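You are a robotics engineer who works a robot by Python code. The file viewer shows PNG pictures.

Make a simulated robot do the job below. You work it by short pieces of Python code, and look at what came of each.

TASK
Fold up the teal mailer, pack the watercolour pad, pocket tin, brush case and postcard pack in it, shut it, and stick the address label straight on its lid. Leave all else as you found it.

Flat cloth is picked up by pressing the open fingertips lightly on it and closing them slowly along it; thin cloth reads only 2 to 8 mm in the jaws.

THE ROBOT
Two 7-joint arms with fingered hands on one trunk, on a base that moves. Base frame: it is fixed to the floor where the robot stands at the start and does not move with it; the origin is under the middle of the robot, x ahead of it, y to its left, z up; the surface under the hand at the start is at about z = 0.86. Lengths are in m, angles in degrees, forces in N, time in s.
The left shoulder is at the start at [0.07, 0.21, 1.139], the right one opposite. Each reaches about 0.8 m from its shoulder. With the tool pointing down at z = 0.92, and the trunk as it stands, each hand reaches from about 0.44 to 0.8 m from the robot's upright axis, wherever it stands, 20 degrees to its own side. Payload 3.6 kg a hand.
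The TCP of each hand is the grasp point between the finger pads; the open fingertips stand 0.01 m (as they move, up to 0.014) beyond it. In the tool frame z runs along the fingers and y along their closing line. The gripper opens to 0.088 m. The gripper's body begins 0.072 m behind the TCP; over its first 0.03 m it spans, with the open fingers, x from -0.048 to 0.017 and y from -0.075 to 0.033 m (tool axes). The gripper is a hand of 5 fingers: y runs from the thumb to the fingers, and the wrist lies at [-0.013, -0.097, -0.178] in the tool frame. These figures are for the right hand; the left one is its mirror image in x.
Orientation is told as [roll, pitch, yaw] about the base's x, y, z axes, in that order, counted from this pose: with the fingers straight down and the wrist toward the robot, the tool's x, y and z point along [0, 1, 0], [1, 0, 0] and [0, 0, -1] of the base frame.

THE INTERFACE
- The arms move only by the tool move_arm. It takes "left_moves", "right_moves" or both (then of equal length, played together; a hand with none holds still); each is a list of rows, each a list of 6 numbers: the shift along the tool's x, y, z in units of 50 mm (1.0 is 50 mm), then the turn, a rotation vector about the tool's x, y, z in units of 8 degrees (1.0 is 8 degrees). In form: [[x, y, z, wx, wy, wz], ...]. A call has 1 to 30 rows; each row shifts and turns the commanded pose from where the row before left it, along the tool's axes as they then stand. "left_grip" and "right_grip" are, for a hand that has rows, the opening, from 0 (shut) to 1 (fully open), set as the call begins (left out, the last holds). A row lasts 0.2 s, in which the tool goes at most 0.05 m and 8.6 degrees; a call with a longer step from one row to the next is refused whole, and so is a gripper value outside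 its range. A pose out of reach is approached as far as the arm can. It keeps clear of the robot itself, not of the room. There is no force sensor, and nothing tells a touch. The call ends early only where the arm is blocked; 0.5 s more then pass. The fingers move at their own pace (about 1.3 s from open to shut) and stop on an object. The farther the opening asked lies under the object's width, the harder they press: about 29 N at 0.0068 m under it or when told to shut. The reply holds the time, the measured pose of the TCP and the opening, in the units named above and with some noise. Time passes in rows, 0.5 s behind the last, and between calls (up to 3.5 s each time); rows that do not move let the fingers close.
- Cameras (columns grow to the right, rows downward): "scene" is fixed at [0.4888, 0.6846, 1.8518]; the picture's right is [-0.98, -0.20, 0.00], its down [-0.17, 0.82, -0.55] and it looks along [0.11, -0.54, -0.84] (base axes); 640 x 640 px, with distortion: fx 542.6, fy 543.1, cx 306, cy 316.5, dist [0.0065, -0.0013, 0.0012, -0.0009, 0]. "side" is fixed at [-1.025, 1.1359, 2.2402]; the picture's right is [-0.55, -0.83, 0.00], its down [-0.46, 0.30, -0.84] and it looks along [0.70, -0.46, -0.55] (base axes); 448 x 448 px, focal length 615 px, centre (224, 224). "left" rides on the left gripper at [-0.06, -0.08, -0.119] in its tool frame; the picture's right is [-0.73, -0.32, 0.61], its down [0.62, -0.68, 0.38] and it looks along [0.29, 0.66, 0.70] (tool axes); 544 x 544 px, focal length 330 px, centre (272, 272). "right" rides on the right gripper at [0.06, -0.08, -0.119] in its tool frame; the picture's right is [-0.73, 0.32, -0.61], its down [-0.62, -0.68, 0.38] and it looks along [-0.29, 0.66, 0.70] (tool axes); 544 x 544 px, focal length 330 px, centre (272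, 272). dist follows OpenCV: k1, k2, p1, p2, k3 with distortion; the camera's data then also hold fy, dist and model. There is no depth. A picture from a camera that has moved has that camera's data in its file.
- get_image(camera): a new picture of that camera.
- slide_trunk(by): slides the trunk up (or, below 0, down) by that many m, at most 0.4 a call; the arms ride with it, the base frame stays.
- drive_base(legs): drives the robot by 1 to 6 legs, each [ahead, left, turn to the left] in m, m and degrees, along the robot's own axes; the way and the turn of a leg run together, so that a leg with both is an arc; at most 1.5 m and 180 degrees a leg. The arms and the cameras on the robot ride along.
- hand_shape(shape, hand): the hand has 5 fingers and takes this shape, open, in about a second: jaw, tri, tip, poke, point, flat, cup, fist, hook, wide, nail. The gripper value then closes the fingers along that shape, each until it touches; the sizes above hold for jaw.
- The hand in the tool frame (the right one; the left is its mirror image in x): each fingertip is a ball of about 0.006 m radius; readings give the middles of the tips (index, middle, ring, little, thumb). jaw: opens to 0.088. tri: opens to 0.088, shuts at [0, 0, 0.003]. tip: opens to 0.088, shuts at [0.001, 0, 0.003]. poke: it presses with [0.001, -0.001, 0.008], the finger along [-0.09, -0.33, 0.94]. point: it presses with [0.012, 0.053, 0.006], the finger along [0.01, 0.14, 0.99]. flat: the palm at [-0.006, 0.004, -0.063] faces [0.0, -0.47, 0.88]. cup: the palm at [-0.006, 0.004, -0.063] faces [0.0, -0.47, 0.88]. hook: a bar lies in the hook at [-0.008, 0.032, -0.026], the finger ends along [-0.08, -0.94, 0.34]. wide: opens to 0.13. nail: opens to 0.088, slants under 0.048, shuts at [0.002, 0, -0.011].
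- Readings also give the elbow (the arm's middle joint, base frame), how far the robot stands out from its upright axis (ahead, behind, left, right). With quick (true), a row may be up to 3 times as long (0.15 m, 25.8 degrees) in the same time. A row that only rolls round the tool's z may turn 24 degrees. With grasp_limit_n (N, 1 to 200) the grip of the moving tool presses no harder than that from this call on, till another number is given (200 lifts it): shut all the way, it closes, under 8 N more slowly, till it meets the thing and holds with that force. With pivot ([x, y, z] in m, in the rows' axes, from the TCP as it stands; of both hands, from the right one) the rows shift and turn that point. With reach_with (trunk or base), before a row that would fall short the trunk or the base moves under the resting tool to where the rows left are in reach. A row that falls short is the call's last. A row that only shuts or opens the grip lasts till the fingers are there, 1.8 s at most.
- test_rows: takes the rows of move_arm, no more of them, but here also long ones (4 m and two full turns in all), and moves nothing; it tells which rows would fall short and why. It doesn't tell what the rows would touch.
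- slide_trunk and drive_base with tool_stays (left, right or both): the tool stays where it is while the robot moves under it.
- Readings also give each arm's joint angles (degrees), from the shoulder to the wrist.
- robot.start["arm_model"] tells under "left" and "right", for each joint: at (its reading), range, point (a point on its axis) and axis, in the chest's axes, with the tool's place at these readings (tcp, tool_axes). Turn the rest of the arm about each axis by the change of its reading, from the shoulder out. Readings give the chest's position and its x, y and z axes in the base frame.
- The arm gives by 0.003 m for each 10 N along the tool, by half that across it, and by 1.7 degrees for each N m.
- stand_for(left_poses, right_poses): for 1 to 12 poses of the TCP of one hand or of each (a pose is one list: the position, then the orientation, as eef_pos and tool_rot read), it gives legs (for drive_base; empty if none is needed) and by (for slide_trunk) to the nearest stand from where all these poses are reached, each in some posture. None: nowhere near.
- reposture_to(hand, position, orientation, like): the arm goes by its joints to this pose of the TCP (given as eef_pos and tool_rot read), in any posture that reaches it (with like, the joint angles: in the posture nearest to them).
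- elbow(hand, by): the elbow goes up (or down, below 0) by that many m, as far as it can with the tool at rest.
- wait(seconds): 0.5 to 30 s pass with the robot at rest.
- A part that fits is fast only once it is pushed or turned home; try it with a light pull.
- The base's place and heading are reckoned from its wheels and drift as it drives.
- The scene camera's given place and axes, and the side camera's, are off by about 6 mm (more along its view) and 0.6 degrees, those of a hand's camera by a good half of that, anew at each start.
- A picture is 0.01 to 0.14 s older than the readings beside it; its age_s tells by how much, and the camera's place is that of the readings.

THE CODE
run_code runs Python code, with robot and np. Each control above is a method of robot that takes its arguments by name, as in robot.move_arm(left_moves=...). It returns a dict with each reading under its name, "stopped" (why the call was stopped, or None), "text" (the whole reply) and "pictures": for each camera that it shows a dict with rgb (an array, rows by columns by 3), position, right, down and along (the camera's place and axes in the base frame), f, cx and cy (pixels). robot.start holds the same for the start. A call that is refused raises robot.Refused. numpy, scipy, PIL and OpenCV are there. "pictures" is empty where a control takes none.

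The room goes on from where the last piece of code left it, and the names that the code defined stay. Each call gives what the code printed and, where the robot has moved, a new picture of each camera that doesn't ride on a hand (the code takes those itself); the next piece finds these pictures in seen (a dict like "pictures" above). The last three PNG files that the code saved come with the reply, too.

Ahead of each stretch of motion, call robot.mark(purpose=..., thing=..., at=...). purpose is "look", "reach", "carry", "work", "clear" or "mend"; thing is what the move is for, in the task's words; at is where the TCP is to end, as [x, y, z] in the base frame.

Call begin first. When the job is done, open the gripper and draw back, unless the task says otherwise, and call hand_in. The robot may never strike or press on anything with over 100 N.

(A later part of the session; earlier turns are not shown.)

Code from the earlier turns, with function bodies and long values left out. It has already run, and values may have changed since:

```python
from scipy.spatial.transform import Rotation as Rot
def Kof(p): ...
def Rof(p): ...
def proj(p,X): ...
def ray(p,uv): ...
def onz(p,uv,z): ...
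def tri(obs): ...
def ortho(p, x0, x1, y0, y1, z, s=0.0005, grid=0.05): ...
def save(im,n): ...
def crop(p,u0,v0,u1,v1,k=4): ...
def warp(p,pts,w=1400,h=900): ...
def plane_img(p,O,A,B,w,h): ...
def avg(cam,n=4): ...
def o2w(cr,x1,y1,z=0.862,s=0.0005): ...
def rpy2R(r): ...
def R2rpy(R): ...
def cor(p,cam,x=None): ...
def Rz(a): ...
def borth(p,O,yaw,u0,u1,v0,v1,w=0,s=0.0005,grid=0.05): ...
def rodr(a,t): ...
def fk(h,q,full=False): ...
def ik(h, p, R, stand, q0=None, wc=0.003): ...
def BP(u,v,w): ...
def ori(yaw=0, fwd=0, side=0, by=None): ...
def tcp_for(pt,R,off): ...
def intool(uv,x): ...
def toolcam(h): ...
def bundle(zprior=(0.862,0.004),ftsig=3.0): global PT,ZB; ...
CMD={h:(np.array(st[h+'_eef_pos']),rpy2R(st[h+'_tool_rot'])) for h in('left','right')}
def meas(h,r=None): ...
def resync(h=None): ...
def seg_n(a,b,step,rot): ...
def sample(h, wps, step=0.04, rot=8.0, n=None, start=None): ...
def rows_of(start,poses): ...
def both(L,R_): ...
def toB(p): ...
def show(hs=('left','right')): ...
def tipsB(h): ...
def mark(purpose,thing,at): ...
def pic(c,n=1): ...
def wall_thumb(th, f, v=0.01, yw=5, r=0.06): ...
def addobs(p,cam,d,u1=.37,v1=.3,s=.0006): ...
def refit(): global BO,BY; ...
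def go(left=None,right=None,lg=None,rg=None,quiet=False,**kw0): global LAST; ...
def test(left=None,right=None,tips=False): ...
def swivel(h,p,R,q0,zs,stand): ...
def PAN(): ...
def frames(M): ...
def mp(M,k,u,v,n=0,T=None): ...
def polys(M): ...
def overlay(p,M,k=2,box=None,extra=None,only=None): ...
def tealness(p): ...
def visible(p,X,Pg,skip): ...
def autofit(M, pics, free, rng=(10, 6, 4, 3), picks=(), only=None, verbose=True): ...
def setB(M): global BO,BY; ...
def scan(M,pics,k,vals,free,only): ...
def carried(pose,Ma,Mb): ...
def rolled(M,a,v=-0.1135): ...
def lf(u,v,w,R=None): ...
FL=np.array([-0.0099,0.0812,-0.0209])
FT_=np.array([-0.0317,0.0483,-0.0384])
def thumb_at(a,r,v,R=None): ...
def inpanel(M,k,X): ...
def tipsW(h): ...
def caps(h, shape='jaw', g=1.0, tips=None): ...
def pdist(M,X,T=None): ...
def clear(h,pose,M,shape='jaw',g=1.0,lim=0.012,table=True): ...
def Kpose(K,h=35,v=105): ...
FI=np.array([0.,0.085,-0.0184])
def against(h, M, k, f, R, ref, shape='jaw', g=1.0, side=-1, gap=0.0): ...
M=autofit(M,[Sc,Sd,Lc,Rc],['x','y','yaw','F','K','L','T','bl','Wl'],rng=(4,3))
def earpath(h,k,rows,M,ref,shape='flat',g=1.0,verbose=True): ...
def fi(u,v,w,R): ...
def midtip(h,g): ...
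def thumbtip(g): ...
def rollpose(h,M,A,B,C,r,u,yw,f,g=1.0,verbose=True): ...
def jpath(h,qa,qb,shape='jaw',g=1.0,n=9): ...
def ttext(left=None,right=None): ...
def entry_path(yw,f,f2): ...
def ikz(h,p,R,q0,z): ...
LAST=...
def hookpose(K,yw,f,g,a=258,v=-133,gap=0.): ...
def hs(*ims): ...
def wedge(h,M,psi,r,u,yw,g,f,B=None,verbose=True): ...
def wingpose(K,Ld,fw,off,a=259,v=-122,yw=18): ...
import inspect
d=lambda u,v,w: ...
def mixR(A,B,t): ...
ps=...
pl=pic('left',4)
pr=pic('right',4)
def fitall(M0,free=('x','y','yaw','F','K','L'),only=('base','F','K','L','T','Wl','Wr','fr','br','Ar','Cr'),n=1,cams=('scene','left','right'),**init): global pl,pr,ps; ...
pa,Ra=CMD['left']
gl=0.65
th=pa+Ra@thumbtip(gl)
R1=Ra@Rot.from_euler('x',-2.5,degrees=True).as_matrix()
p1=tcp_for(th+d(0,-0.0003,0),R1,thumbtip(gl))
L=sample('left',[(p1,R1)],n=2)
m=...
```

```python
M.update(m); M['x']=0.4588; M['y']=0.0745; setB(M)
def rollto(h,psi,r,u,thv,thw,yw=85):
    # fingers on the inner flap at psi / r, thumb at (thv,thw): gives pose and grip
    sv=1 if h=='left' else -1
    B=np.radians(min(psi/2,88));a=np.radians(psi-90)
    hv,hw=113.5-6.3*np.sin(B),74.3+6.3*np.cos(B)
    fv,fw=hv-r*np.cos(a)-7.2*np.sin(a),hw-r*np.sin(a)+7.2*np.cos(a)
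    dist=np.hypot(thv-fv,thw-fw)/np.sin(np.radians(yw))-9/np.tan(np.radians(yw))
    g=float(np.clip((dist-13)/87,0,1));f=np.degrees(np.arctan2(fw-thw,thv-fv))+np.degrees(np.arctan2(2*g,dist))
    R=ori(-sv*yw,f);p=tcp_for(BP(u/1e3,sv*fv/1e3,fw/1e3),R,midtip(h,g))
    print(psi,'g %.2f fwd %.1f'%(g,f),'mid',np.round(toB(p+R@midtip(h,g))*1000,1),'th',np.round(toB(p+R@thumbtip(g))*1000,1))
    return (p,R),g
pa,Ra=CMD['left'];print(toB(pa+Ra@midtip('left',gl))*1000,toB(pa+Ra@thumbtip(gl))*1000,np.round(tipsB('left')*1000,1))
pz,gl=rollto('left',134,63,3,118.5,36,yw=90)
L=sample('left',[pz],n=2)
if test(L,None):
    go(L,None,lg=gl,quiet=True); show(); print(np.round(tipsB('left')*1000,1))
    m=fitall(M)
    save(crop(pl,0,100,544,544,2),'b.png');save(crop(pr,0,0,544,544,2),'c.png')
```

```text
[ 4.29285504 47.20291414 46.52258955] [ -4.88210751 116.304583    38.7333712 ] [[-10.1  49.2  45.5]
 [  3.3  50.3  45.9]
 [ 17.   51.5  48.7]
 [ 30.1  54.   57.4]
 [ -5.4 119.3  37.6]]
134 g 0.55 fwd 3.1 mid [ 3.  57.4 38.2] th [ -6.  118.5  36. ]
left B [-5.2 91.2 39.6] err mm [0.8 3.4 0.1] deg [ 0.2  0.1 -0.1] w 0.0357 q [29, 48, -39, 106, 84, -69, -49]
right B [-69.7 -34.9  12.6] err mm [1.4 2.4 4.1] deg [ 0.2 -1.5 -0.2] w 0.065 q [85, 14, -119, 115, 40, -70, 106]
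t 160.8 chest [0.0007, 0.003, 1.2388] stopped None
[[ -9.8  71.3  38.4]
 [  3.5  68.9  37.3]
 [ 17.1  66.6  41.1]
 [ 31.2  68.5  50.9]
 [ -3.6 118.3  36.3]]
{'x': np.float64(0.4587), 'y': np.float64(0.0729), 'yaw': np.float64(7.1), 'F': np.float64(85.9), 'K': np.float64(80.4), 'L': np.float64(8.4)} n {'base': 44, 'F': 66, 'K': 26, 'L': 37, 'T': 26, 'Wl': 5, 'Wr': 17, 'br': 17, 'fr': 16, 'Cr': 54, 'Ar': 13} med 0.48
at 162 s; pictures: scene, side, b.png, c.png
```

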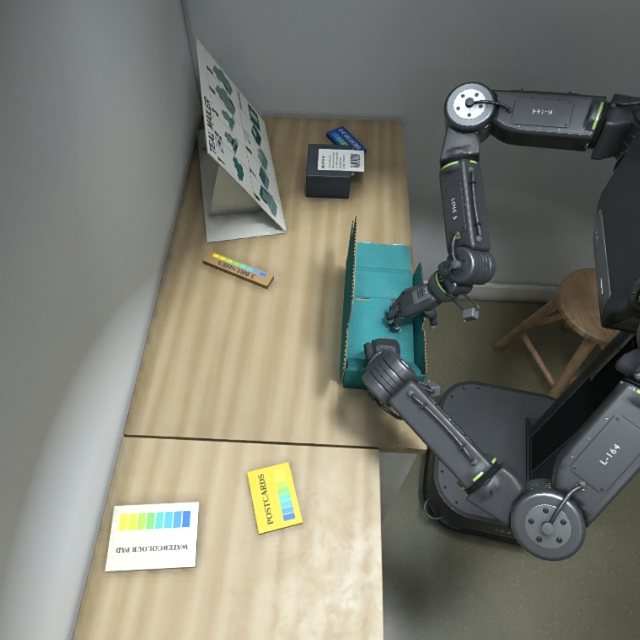

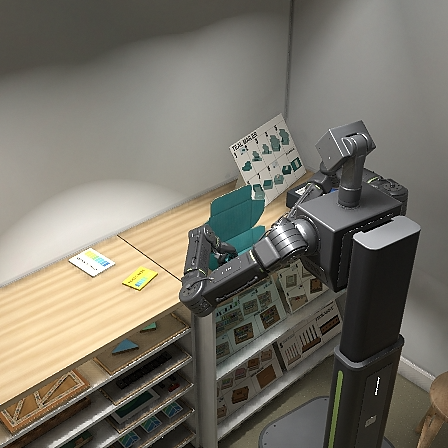

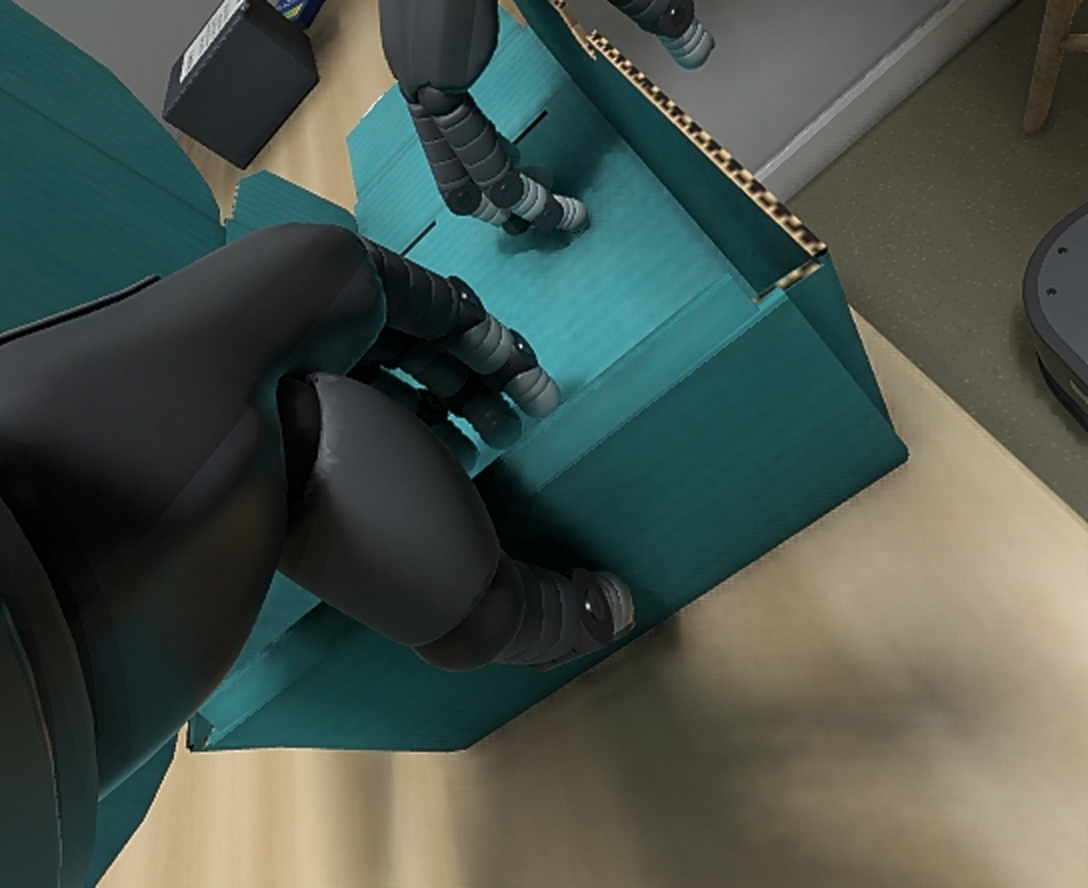

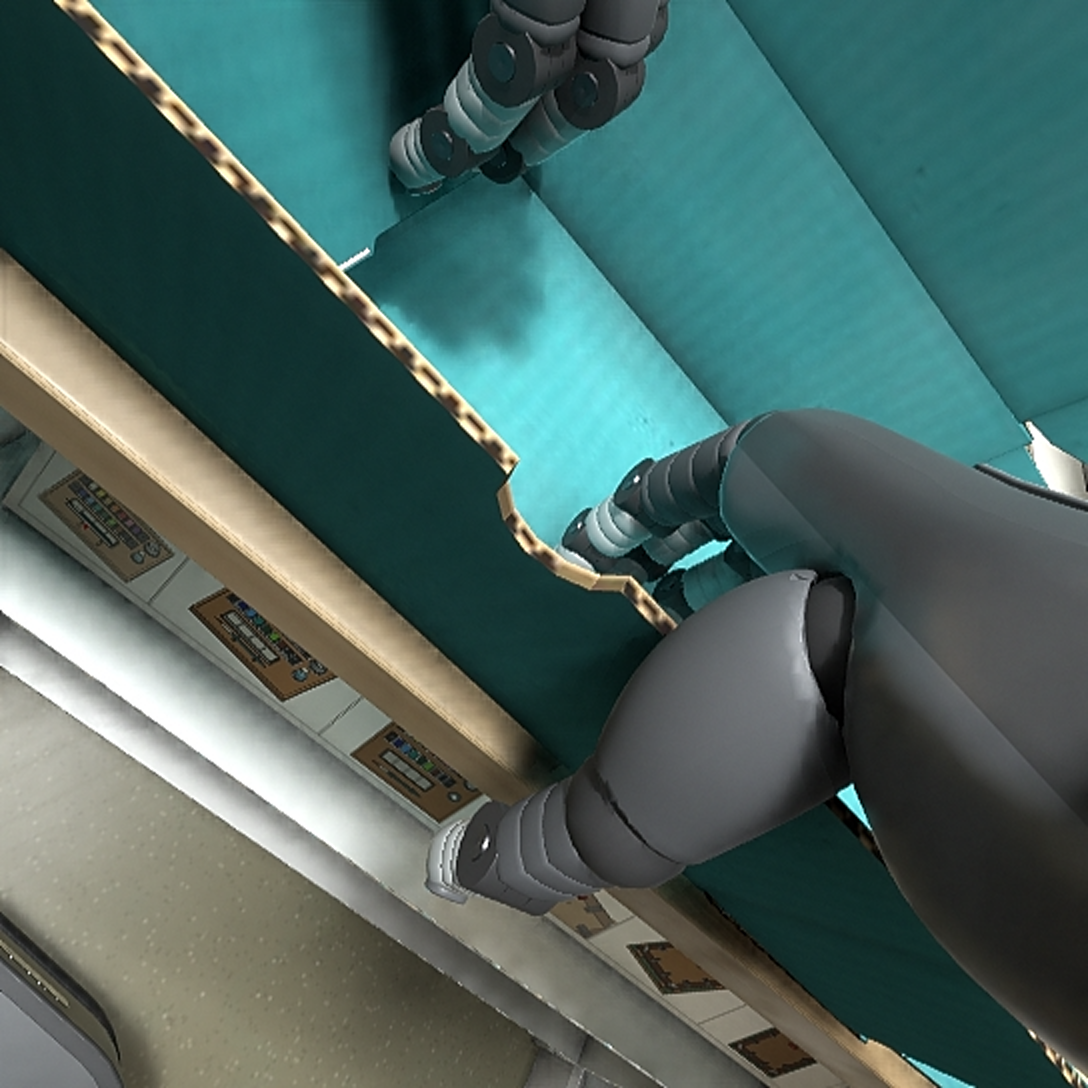

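```python
M.update(m); setB(M)
pa,Ra=CMD['left']
p1=pa+d(0,0.005,-0.003)
L=sample('left',[(p1,Ra)],n=2)
if test(L,None):
    go(L,None,quiet=True); show(); print(np.round(tipsB('left')*1000,1)); print(np.round(np.array(LAST['left_fingertips'])*1000,1))
    m=fitall(M)
    save(crop(pl,0,100,544,544,2),'b.png');save(crop(pr,0,0,400,300,2),'c.png')
```

```text
left B [-7.2 93.8 33.9] err mm [-1.1 -0.6 -2.6] deg [-0.1  0.2 -0.1] w 0.0424 q [28, 49, -39, 105, 85, -69, -50]
right B [-68.4 -35.1  13.5] err mm [2.1 1.  5. ] deg [ 0.2 -1.5 -0.1] w 0.0661 q [85, 13, -119, 114, 40, -70, 106]
t 163.2 chest [0.0015, -0.0001, 1.2363] stopped None
[[-11.6  67.3  32.4]
 [  1.5  67.9  32.1]
 [ 16.1  66.9  34. ]
 [ 29.3  71.3  45.3]
 [ -7.2 123.2  29.6]]
[[ -4.5  26.4   3. ]
 [  8.6  25.8   3.2]
 [ 23.2  27.    1.3]
 [ 36.4  23.2 -10.2]
 [  0.1 -29.6   2.7]]
{'x': np.float64(0.4585), 'y': np.float64(0.0751), 'yaw': np.float64(7.2), 'F': np.float64(86.9), 'K': np.float64(79.5), 'L': np.float64(9.7)} n {'base': 38, 'F': 66, 'K': 27, 'L': 37, 'T': 28, 'Wl': 6, 'Wr': 19, 'br': 17, 'fr': 16, 'Cr': 56, 'Ar': 11} med 0.52
at 164 s; pictures: scene, side, b.png, c.png
```

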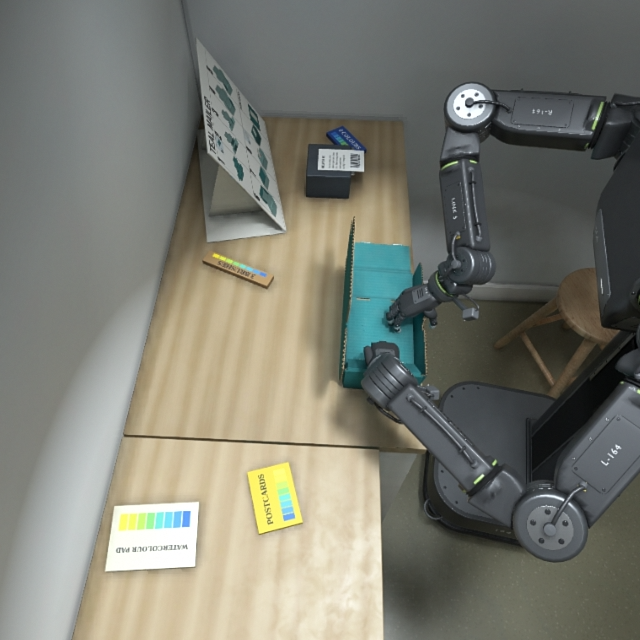

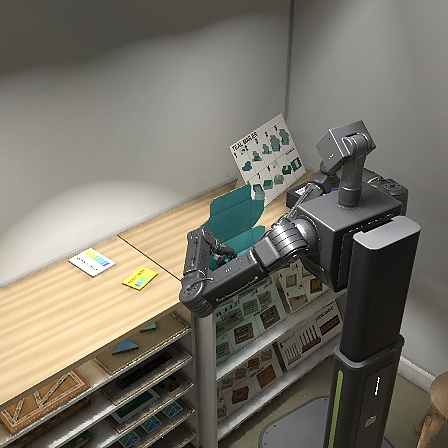

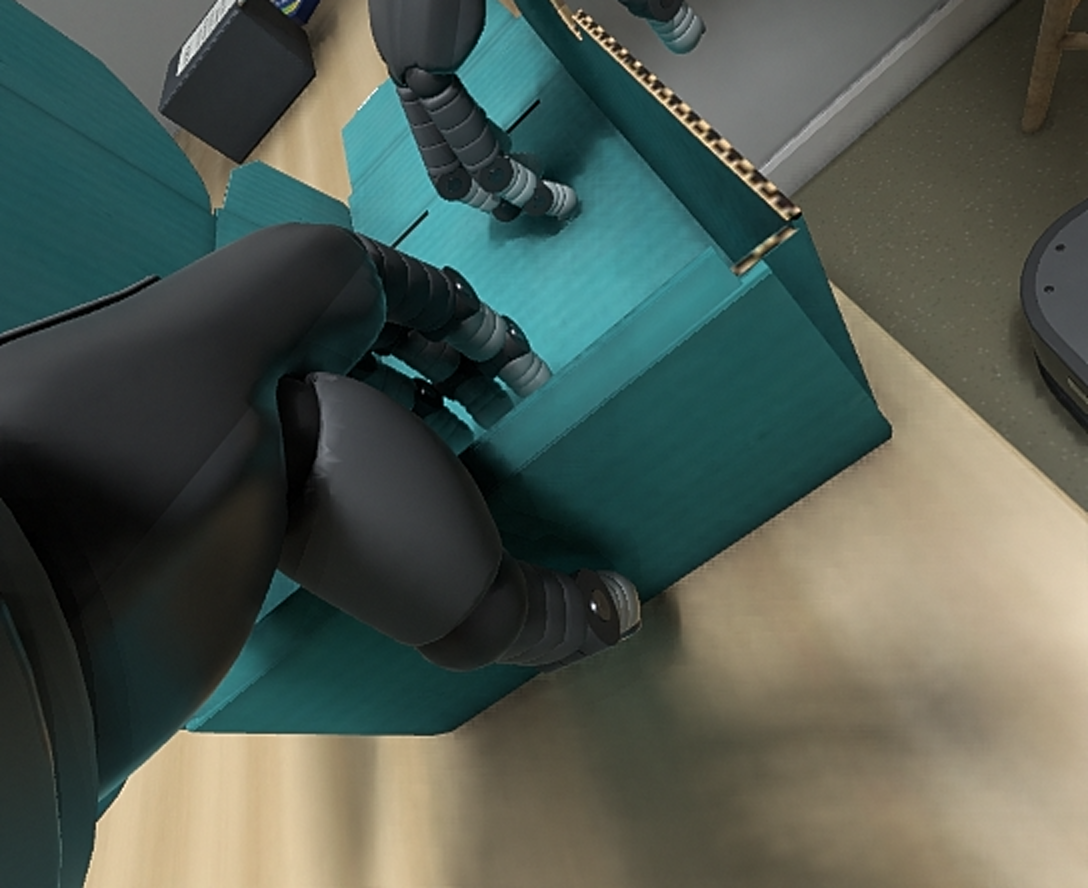

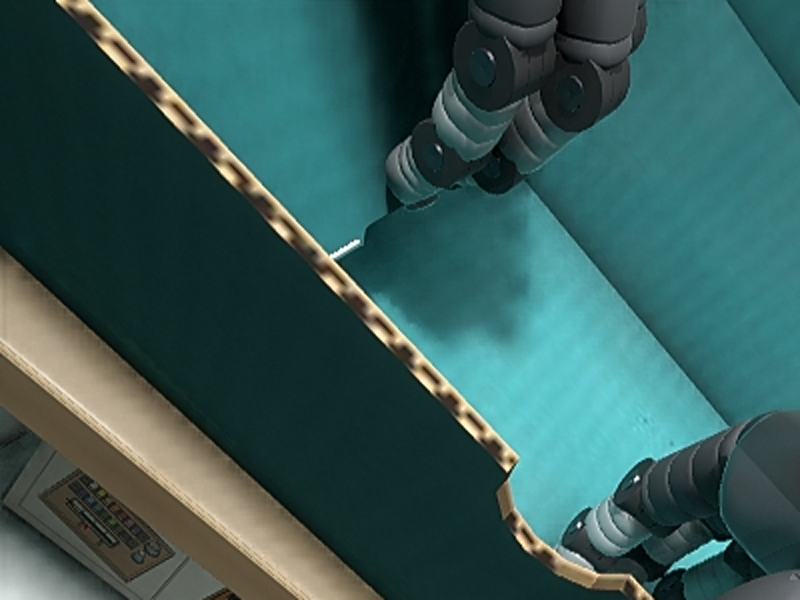

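```python
M.update(m); setB(M)
pz,gl=rollto('left',160,53,2,119,29,yw=90)
L=sample('left',[pz],n=3)
if test(L,None):
    go(L,None,lg=gl,quiet=True,grasp_limit_n=12); show(); print(np.round(tipsB('left')*1000,1)); print(np.round(np.array(LAST['left_fingertips'])*1000,1))
    m=fitall(M)
    save(crop(pl,0,100,544,544,2),'b.png');save(crop(pr,0,0,400,300,2),'c.png')
```

```text
160 g 0.27 fwd -0.6 mid [ 2.  82.4 28.1] th [ -7. 119.  29.]
left B [-6.7 99.  30.4] err mm [ 0.3 -1.3 -0.8] deg [-0.   0.1 -0.1] w 0.0362 q [30, 50, -42, 106, 82, -69, -48]
right B [-68.6 -37.4  13.5] err mm [2.1 0.9 5. ] deg [ 0.2 -1.5 -0.1] w 0.0661 q [85, 13, -119, 114, 40, -70, 106]
t 164.7 chest [0.0013, -0.0001, 1.2397] stopped None
[[-12.   71.8  26. ]
 [  1.7  71.3  25.3]
 [ 16.   72.8  30.3]
 [ 29.7  75.6  40.3]
 [ -7.4 117.9  29. ]]
[[ -5.3  27.2   4.1]
 [  8.4  27.7   4.8]
 [ 22.7  26.1  -0.2]
 [ 36.4  23.2 -10.2]
 [ -0.7 -18.9   1.6]]
{'x': np.float64(0.4587), 'y': np.float64(0.0727), 'yaw': np.float64(7.1), 'F': np.float64(86.0), 'K': np.float64(80.0), 'L': np.float64(9.1)} n {'base': 42, 'F': 69, 'K': 25, 'L': 35, 'T': 28, 'Wl': 2, 'Wr': 16, 'fr': 17, 'Cr': 56, 'br': 16, 'Ar': 13} med 0.52
at 165 s; pictures: scene, side, b.png, c.png
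```

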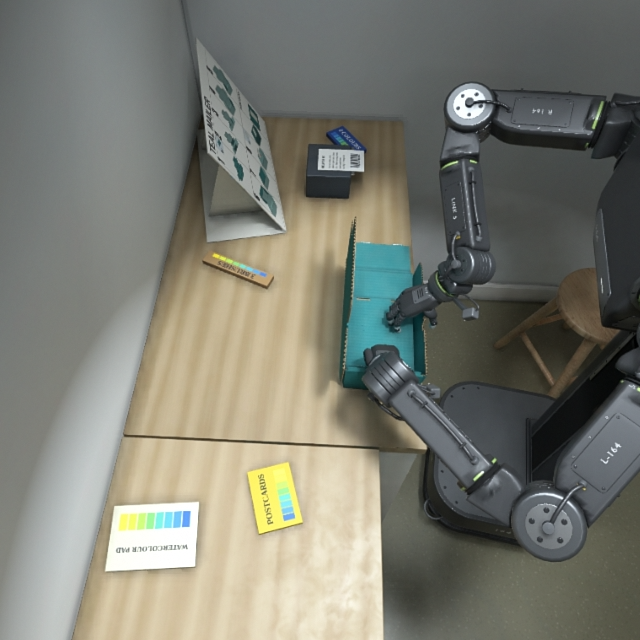

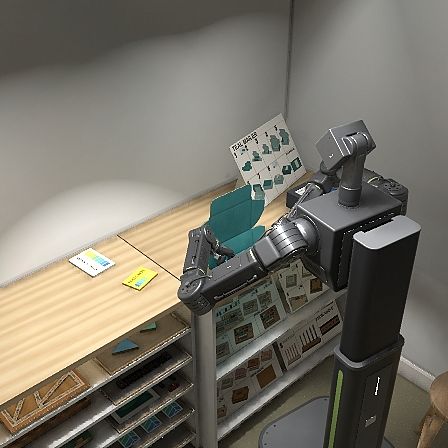

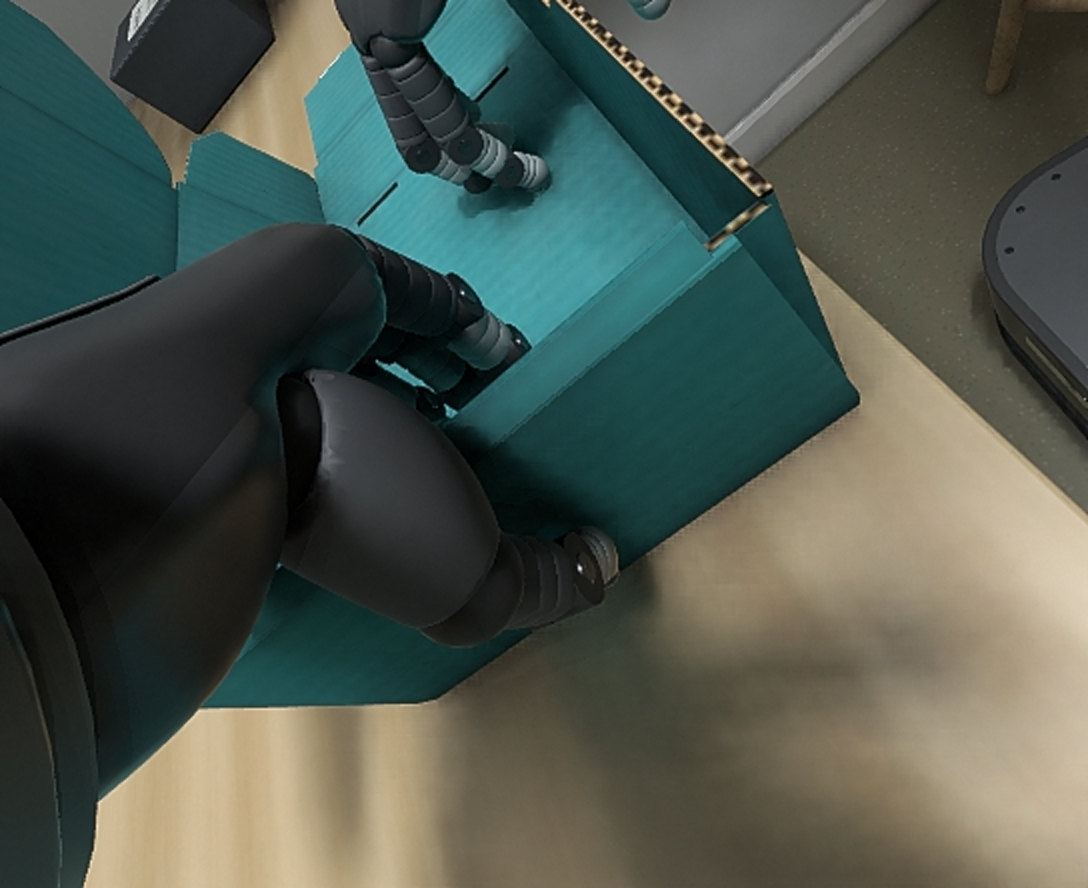

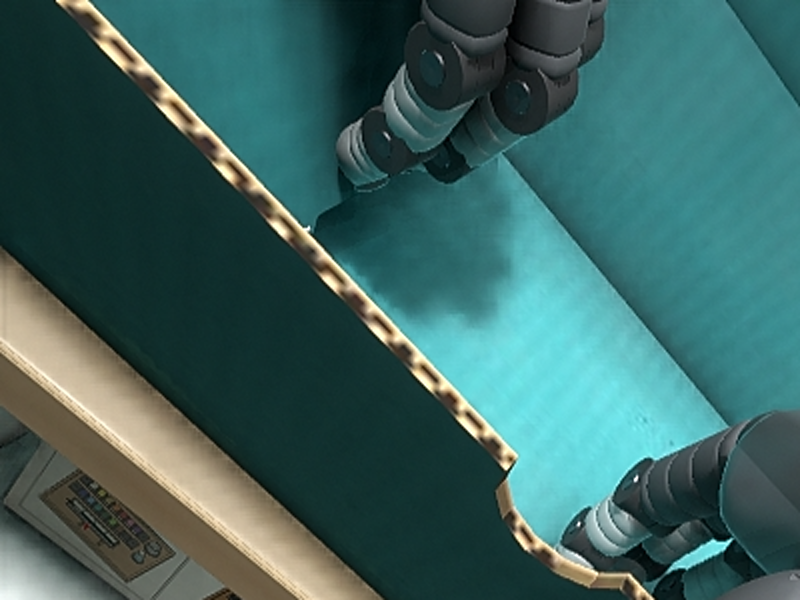

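```python
M.update(m); setB(M)
pa,Ra=CMD['left']
p1=pa+d(0,0.0015,0)
L=sample('left',[(p1,Ra)],n=3)
gl=0.17
if test(L,None):
    go(L,None,lg=gl,quiet=True,grasp_limit_n=28); show(); print(np.round(tipsB('left')*1000,1)); print(np.round(np.array(LAST['left_fingertips'])*1000,1))
    m=fitall(M)
    save(crop(pl,0,100,544,544,2),'b.png');save(crop(pr,0,0,400,300,2),'c.png')
```

```text
left B [ -5.5 102.9  30.7] err mm [ 1.4 -1.4 -0.5] deg [-0.1  0.2 -0.1] w 0.0329 q [30, 50, -42, 105, 82, -69, -48]
right B [-68.5 -34.9  13.5] err mm [2.1 0.9 5. ] deg [ 0.2 -1.5 -0.1] w 0.0661 q [85, 13, -119, 114, 40, -70, 106]
t 166.0 chest [0.0013, -0.0002, 1.2397] stopped None
[[-10.9  77.5  27.8]
 [  4.1  76.8  26.1]
 [ 18.5  77.6  30.2]
 [ 30.3  81.8  40.3]
 [ -4.5 120.3  28.3]]
[[ -5.3  25.4   2.7]
 [  9.7  26.1   4.3]
 [ 24.1  25.3   0.2]
 [ 35.8  21.   -9.9]
 [  1.  -17.4   2.6]]
{'x': np.float64(0.4585), 'y': np.float64(0.0743), 'yaw': np.float64(7.1), 'F': np.float64(86.2), 'K': np.float64(80.1), 'L': np.float64(9.0)} n {'base': 40, 'F': 67, 'K': 25, 'L': 39, 'T': 27, 'Wl': 1, 'Wr': 16, 'br': 16, 'fr': 16, 'Cr': 55, 'Ar': 12} med 0.49
at 166 s; pictures: scene, side, b.png, c.png
```

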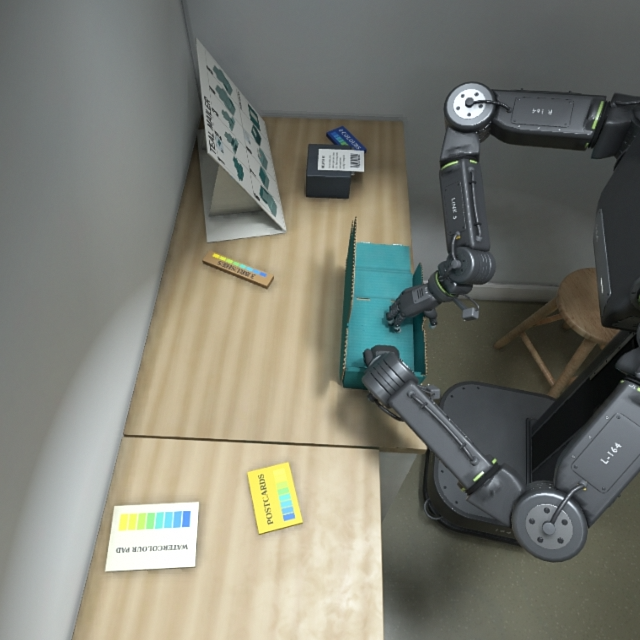

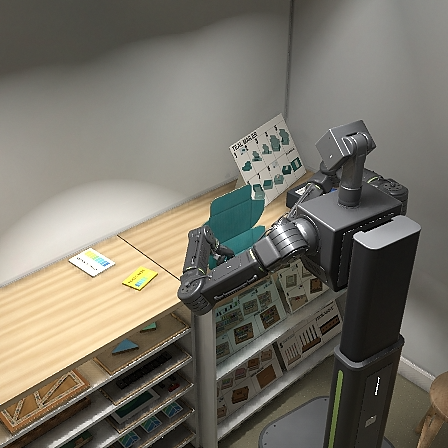

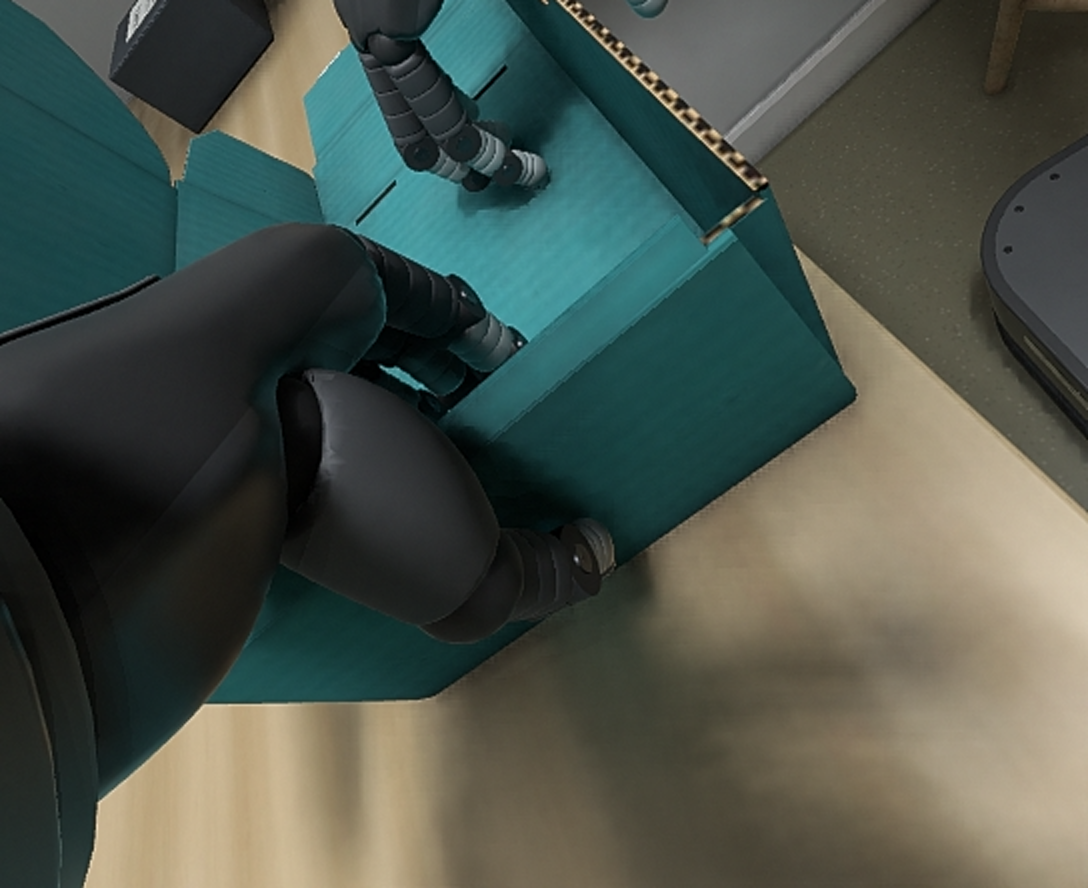

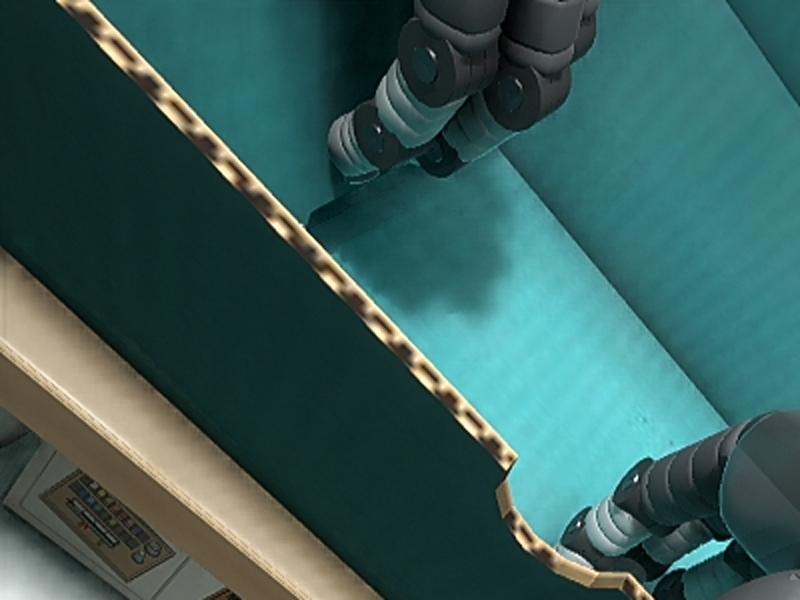

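```python
import linecache
ks=[k for k in linecache.cache if k.startswith('code')]
print(len(ks))
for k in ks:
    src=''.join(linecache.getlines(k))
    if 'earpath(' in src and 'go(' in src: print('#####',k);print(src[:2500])
print(FI,FL,FT_)
```

```text
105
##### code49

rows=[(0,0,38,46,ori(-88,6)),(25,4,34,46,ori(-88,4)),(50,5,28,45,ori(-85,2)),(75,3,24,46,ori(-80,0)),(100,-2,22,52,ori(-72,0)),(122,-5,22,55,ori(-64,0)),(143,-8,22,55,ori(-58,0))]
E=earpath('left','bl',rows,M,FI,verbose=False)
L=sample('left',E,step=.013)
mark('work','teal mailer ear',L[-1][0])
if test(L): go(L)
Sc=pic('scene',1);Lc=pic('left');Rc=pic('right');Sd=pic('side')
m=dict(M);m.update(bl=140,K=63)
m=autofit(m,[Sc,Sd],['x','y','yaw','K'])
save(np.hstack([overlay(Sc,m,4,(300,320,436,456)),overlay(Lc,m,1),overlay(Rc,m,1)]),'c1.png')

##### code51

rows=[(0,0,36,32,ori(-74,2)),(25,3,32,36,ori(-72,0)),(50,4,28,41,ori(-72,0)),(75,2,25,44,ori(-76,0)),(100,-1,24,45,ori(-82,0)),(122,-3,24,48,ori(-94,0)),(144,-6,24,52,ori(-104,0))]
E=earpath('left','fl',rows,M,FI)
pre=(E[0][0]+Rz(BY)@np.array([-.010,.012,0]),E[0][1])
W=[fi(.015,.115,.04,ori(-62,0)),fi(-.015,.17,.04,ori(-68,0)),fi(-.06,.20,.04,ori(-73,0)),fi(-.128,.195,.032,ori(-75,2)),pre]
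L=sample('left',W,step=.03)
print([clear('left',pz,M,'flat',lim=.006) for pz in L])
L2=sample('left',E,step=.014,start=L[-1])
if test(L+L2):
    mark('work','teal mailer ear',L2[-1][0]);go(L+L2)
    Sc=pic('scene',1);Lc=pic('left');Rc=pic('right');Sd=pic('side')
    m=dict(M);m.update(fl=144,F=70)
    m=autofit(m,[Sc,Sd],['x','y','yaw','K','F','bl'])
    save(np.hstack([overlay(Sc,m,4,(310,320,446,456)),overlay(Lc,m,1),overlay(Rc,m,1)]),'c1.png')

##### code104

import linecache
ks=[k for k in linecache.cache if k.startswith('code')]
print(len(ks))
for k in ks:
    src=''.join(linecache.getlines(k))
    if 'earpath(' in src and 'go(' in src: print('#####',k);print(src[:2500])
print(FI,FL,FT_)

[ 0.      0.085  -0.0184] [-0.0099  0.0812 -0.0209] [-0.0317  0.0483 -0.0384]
at 166 s; pictures: none, as the robot has not moved
```

```python
M.update(m); M.update(Bl=75,Cl=80); setB(M)
rows=[(0,0,38,50,ori(80,6)),(25,0,34,50,ori(80,4)),(50,0,30,48,ori(80,2)),(75,0,26,48,ori(77,0)),(100,0,24,52,ori(71,0)),(122,0,24,55,ori(64,0)),(143,0,24,55,ori(58,0))]
E=earpath('right','br',rows,M,FI)
pa,Ra=CMD['right']
up=(pa+d(-0.004,-0.012,0.085),Ra)
Rm=ori(55,0)
mid=(BP(-0.02,-0.20,0.10),Rm)
Rr=sample('right',[up,mid])
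print([clear('right',pz,M,'jaw',0.75,lim=0.005) for pz in Rr], ttext(None,Rr))
print('flat at mid',clear('right',mid,M,'flat',lim=0.02), np.round(toB(mid[0]+Rm@FI)*1000))
pre=(E[0][0]+d(0.012,-0.012,0),E[0][1])
print(np.round(toB(pre[0])*1000), np.round(toB(pre[0]+pre[1]@FI)*1000))
def fiR(u,v,w,R): return (tcp_for(BP(u,v,w),R,FI),R)
W=[fiR(0.05,-0.205,0.07,ori(70,3)),fiR(0.10,-0.20,0.045,ori(78,6)),pre]
R2=sample('right',W,start=mid)
print([clear('right',pz,M,'flat',lim=0.008) for pz in R2])
R3=sample('right',E,step=.013,start=R2[-1])
print(len(Rr),len(R2),len(R3),ttext(None,Rr+R2+R3))
```

```text
0 [ 100. -160.   33.] (np.str_('index'), [119.0, -180.0, -7.0]) br:index -0
25 [  71. -162.   34.] (np.str_('index'), [106.0, -167.0, -7.0]) br:index -0
50 [  49. -151.   34.] (np.str_('index'), [103.0, -168.0, -7.0]) br:index -0
75 [  33. -131.   32.] (np.str_('index'), [99.0, -169.0, -7.0]) br:index -0
100 [  24. -111.   32.] (np.str_('middle'), [95.0, -153.0, -7.0]) br:middle -0
122 [ 24. -92.  32.] (np.str_('middle'), [95.0, -157.0, -7.0]) br:middle -0
143 [ 32. -75.  30.] (np.str_('middle'), [95.0, -158.0, -7.0]) br:middle -0
['', '', '', '', '', '', '', '', ''] ok
flat at mid  [  29. -130.  118.]
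[  97. -254.    6.] [ 112. -172.   33.]
['', '', '', '', '', '']
9 6 14 ok
at 166 s; pictures: scene, side
```

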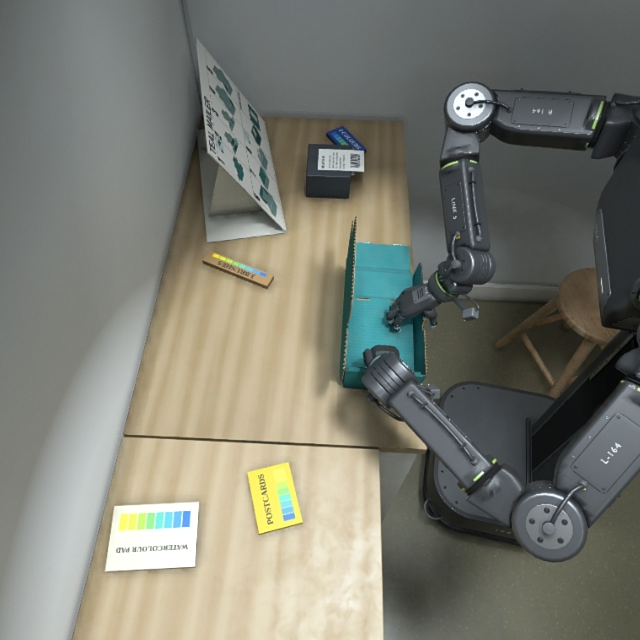

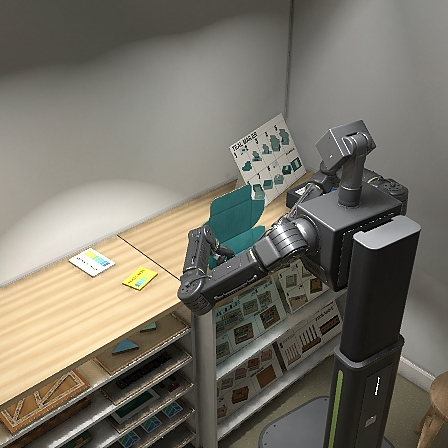

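```python
pl_,Rl_=CMD['left']
Lp=(pl_+d(0.001,-0.0015,-0.0045),Rl_)
Rr=[CMD['right']]+sample('right',[(pa+d(-0.004,-0.002,0.02),Ra,0.02),up,mid])
L=[Lp]*len(Rr)
if test(L,Rr):
    mark('reach','teal mailer ear',pre[0])
    if go(L,Rr,quiet=True):
        LAST=robot.hand_shape(shape='flat',hand='right'); show(); print(np.round(tipsB('left')*1000,1))
        m=fitall(M,F=82)
        save(overlay(pl,m,2),'b.png');save(overlay(pr,m,2),'c.png')
```

```text
left B [ -6.5 101.5  29.1] err mm [-0.4  0.3  2.4] deg [-0.1 -0.   0. ] w 0.0285 q [30, 50, -42, 105, 82, -69, -49]
right B [ -20.6 -198.9  100.7] err mm [-0.6  1.1  0.7] deg [ 0.   0.  -0.1] w 0.081 q [105, 50, -127, 115, 87, -26, 1]
t 169.5 chest [0.0023, 0.0005, 1.2385] stopped None
[[-12.1  78.   26.1]
 [  2.8  76.8  25.5]
 [ 16.9  78.5  29.3]
 [ 28.5  81.3  39.4]
 [ -7.7 118.2  27.5]]
{'x': np.float64(0.4663), 'y': np.float64(0.075), 'yaw': np.float64(6.0), 'F': np.float64(79.3), 'K': np.float64(85.3), 'L': np.float64(4.0)} n {'base': 69, 'F': 109, 'K': 17, 'L': 36, 'T': 26, 'Wl': 6, 'Wr': 17, 'br': 31, 'fr': 45, 'Cr': 79, 'Ar': 15} med 0.84
at 170 s; pictures: scene, side, b.png, c.png
```

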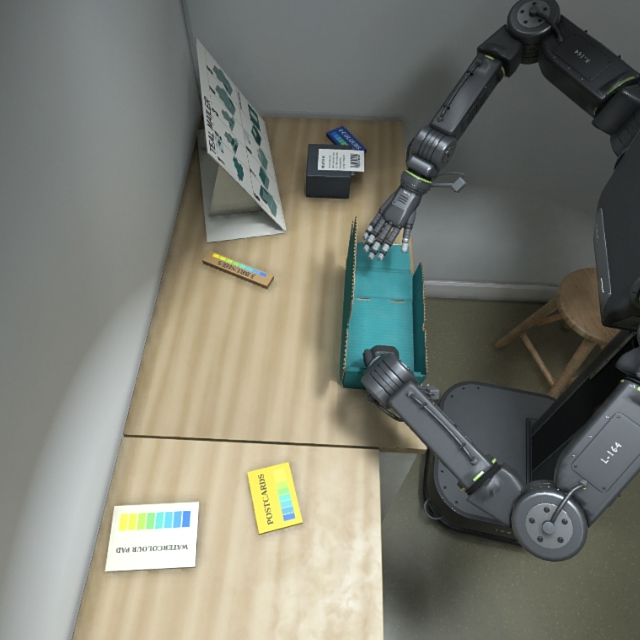

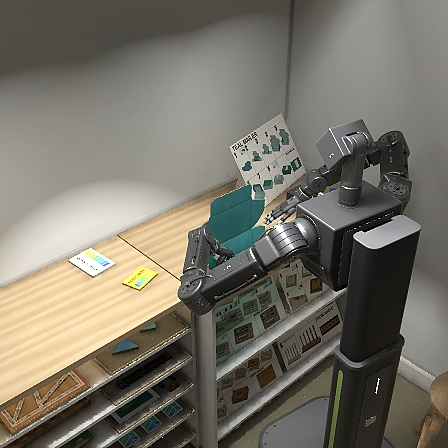

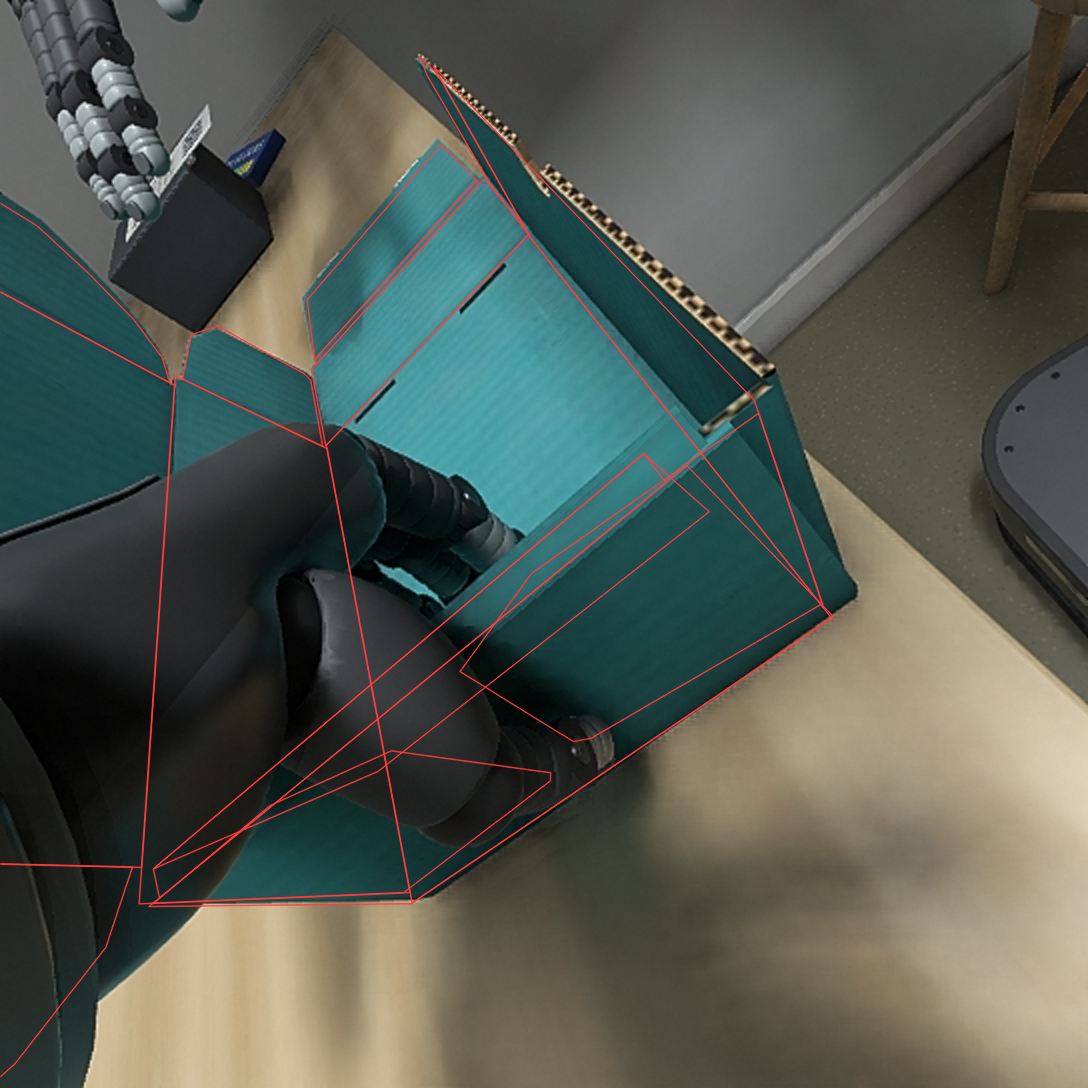

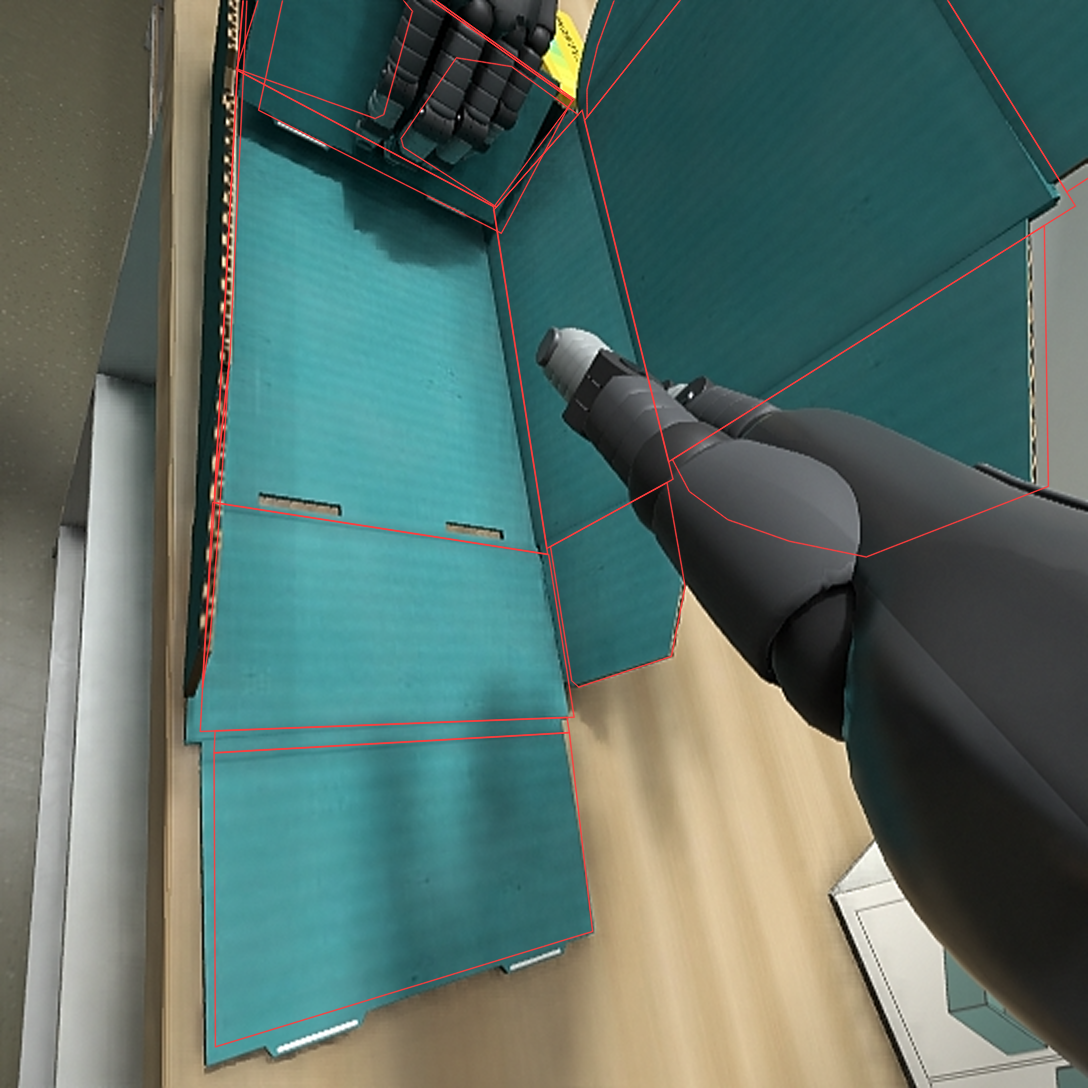

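```python
P={c:pic(c,3) for c in ('scene','left','right')};pl,pr,ps=P['left'],P['right'],P['scene']
picks=[(pl,'base',(-72.5,114.5),np.array([857,594])/2),(pl,'F',(-147,110.5),np.array([768,372])/2),(pr,'Cr',(-65,-268),np.array([208,1064])/2),(pr,'Cr',(65,-268),np.array([592,932])/2),(pr,'Ar',(-72.5,-189),np.array([185,742])/2)]
m0=dict(M);m0['F']=85
m=autofit(m0,[ps,pl,pr],['x','y','yaw','F','K','L'],rng=(4,3),picks=picks,only=['base','F','K','L','T','Wl','Wr','fr','br','Ar','Cr'])
m2=autofit(m0,[ps,pic('side',3)],['x','y','yaw','F','K','L'],rng=(3,2),only=['base','F','K','L','T','Wl','Wr','fr','br','Ar','Cr'])
save(overlay(pl,m,2),'b.png');save(overlay(pr,m,2),'c.png');save(overlay(ps,m,5,(310,200,470,410)),'a.png')
```

```text
{'x': np.float64(0.4587), 'y': np.float64(0.0743), 'yaw': np.float64(7.2), 'F': np.float64(85.2), 'K': np.float64(80.4), 'L': np.float64(8.7)} n {'base': 56, 'F': 115, 'K': 28, 'L': 41, 'T': 27, 'Wl': 10, 'Wr': 23, 'br': 28, 'fr': 33, 'Cr': 81, 'Ar': 22} med 0.61
{'x': np.float64(0.463), 'y': np.float64(0.0724), 'yaw': np.float64(6.3), 'F': np.float64(83.3), 'K': np.float64(82.8), 'L': np.float64(6.5)} n {'base': 7, 'F': 28, 'K': 21, 'L': 45, 'T': 42, 'Wl': 6, 'Wr': 25, 'fr': 2, 'Cr': 12, 'br': 11} med 0.46
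at 170 s; pictures: b.png, c.png, a.png
```

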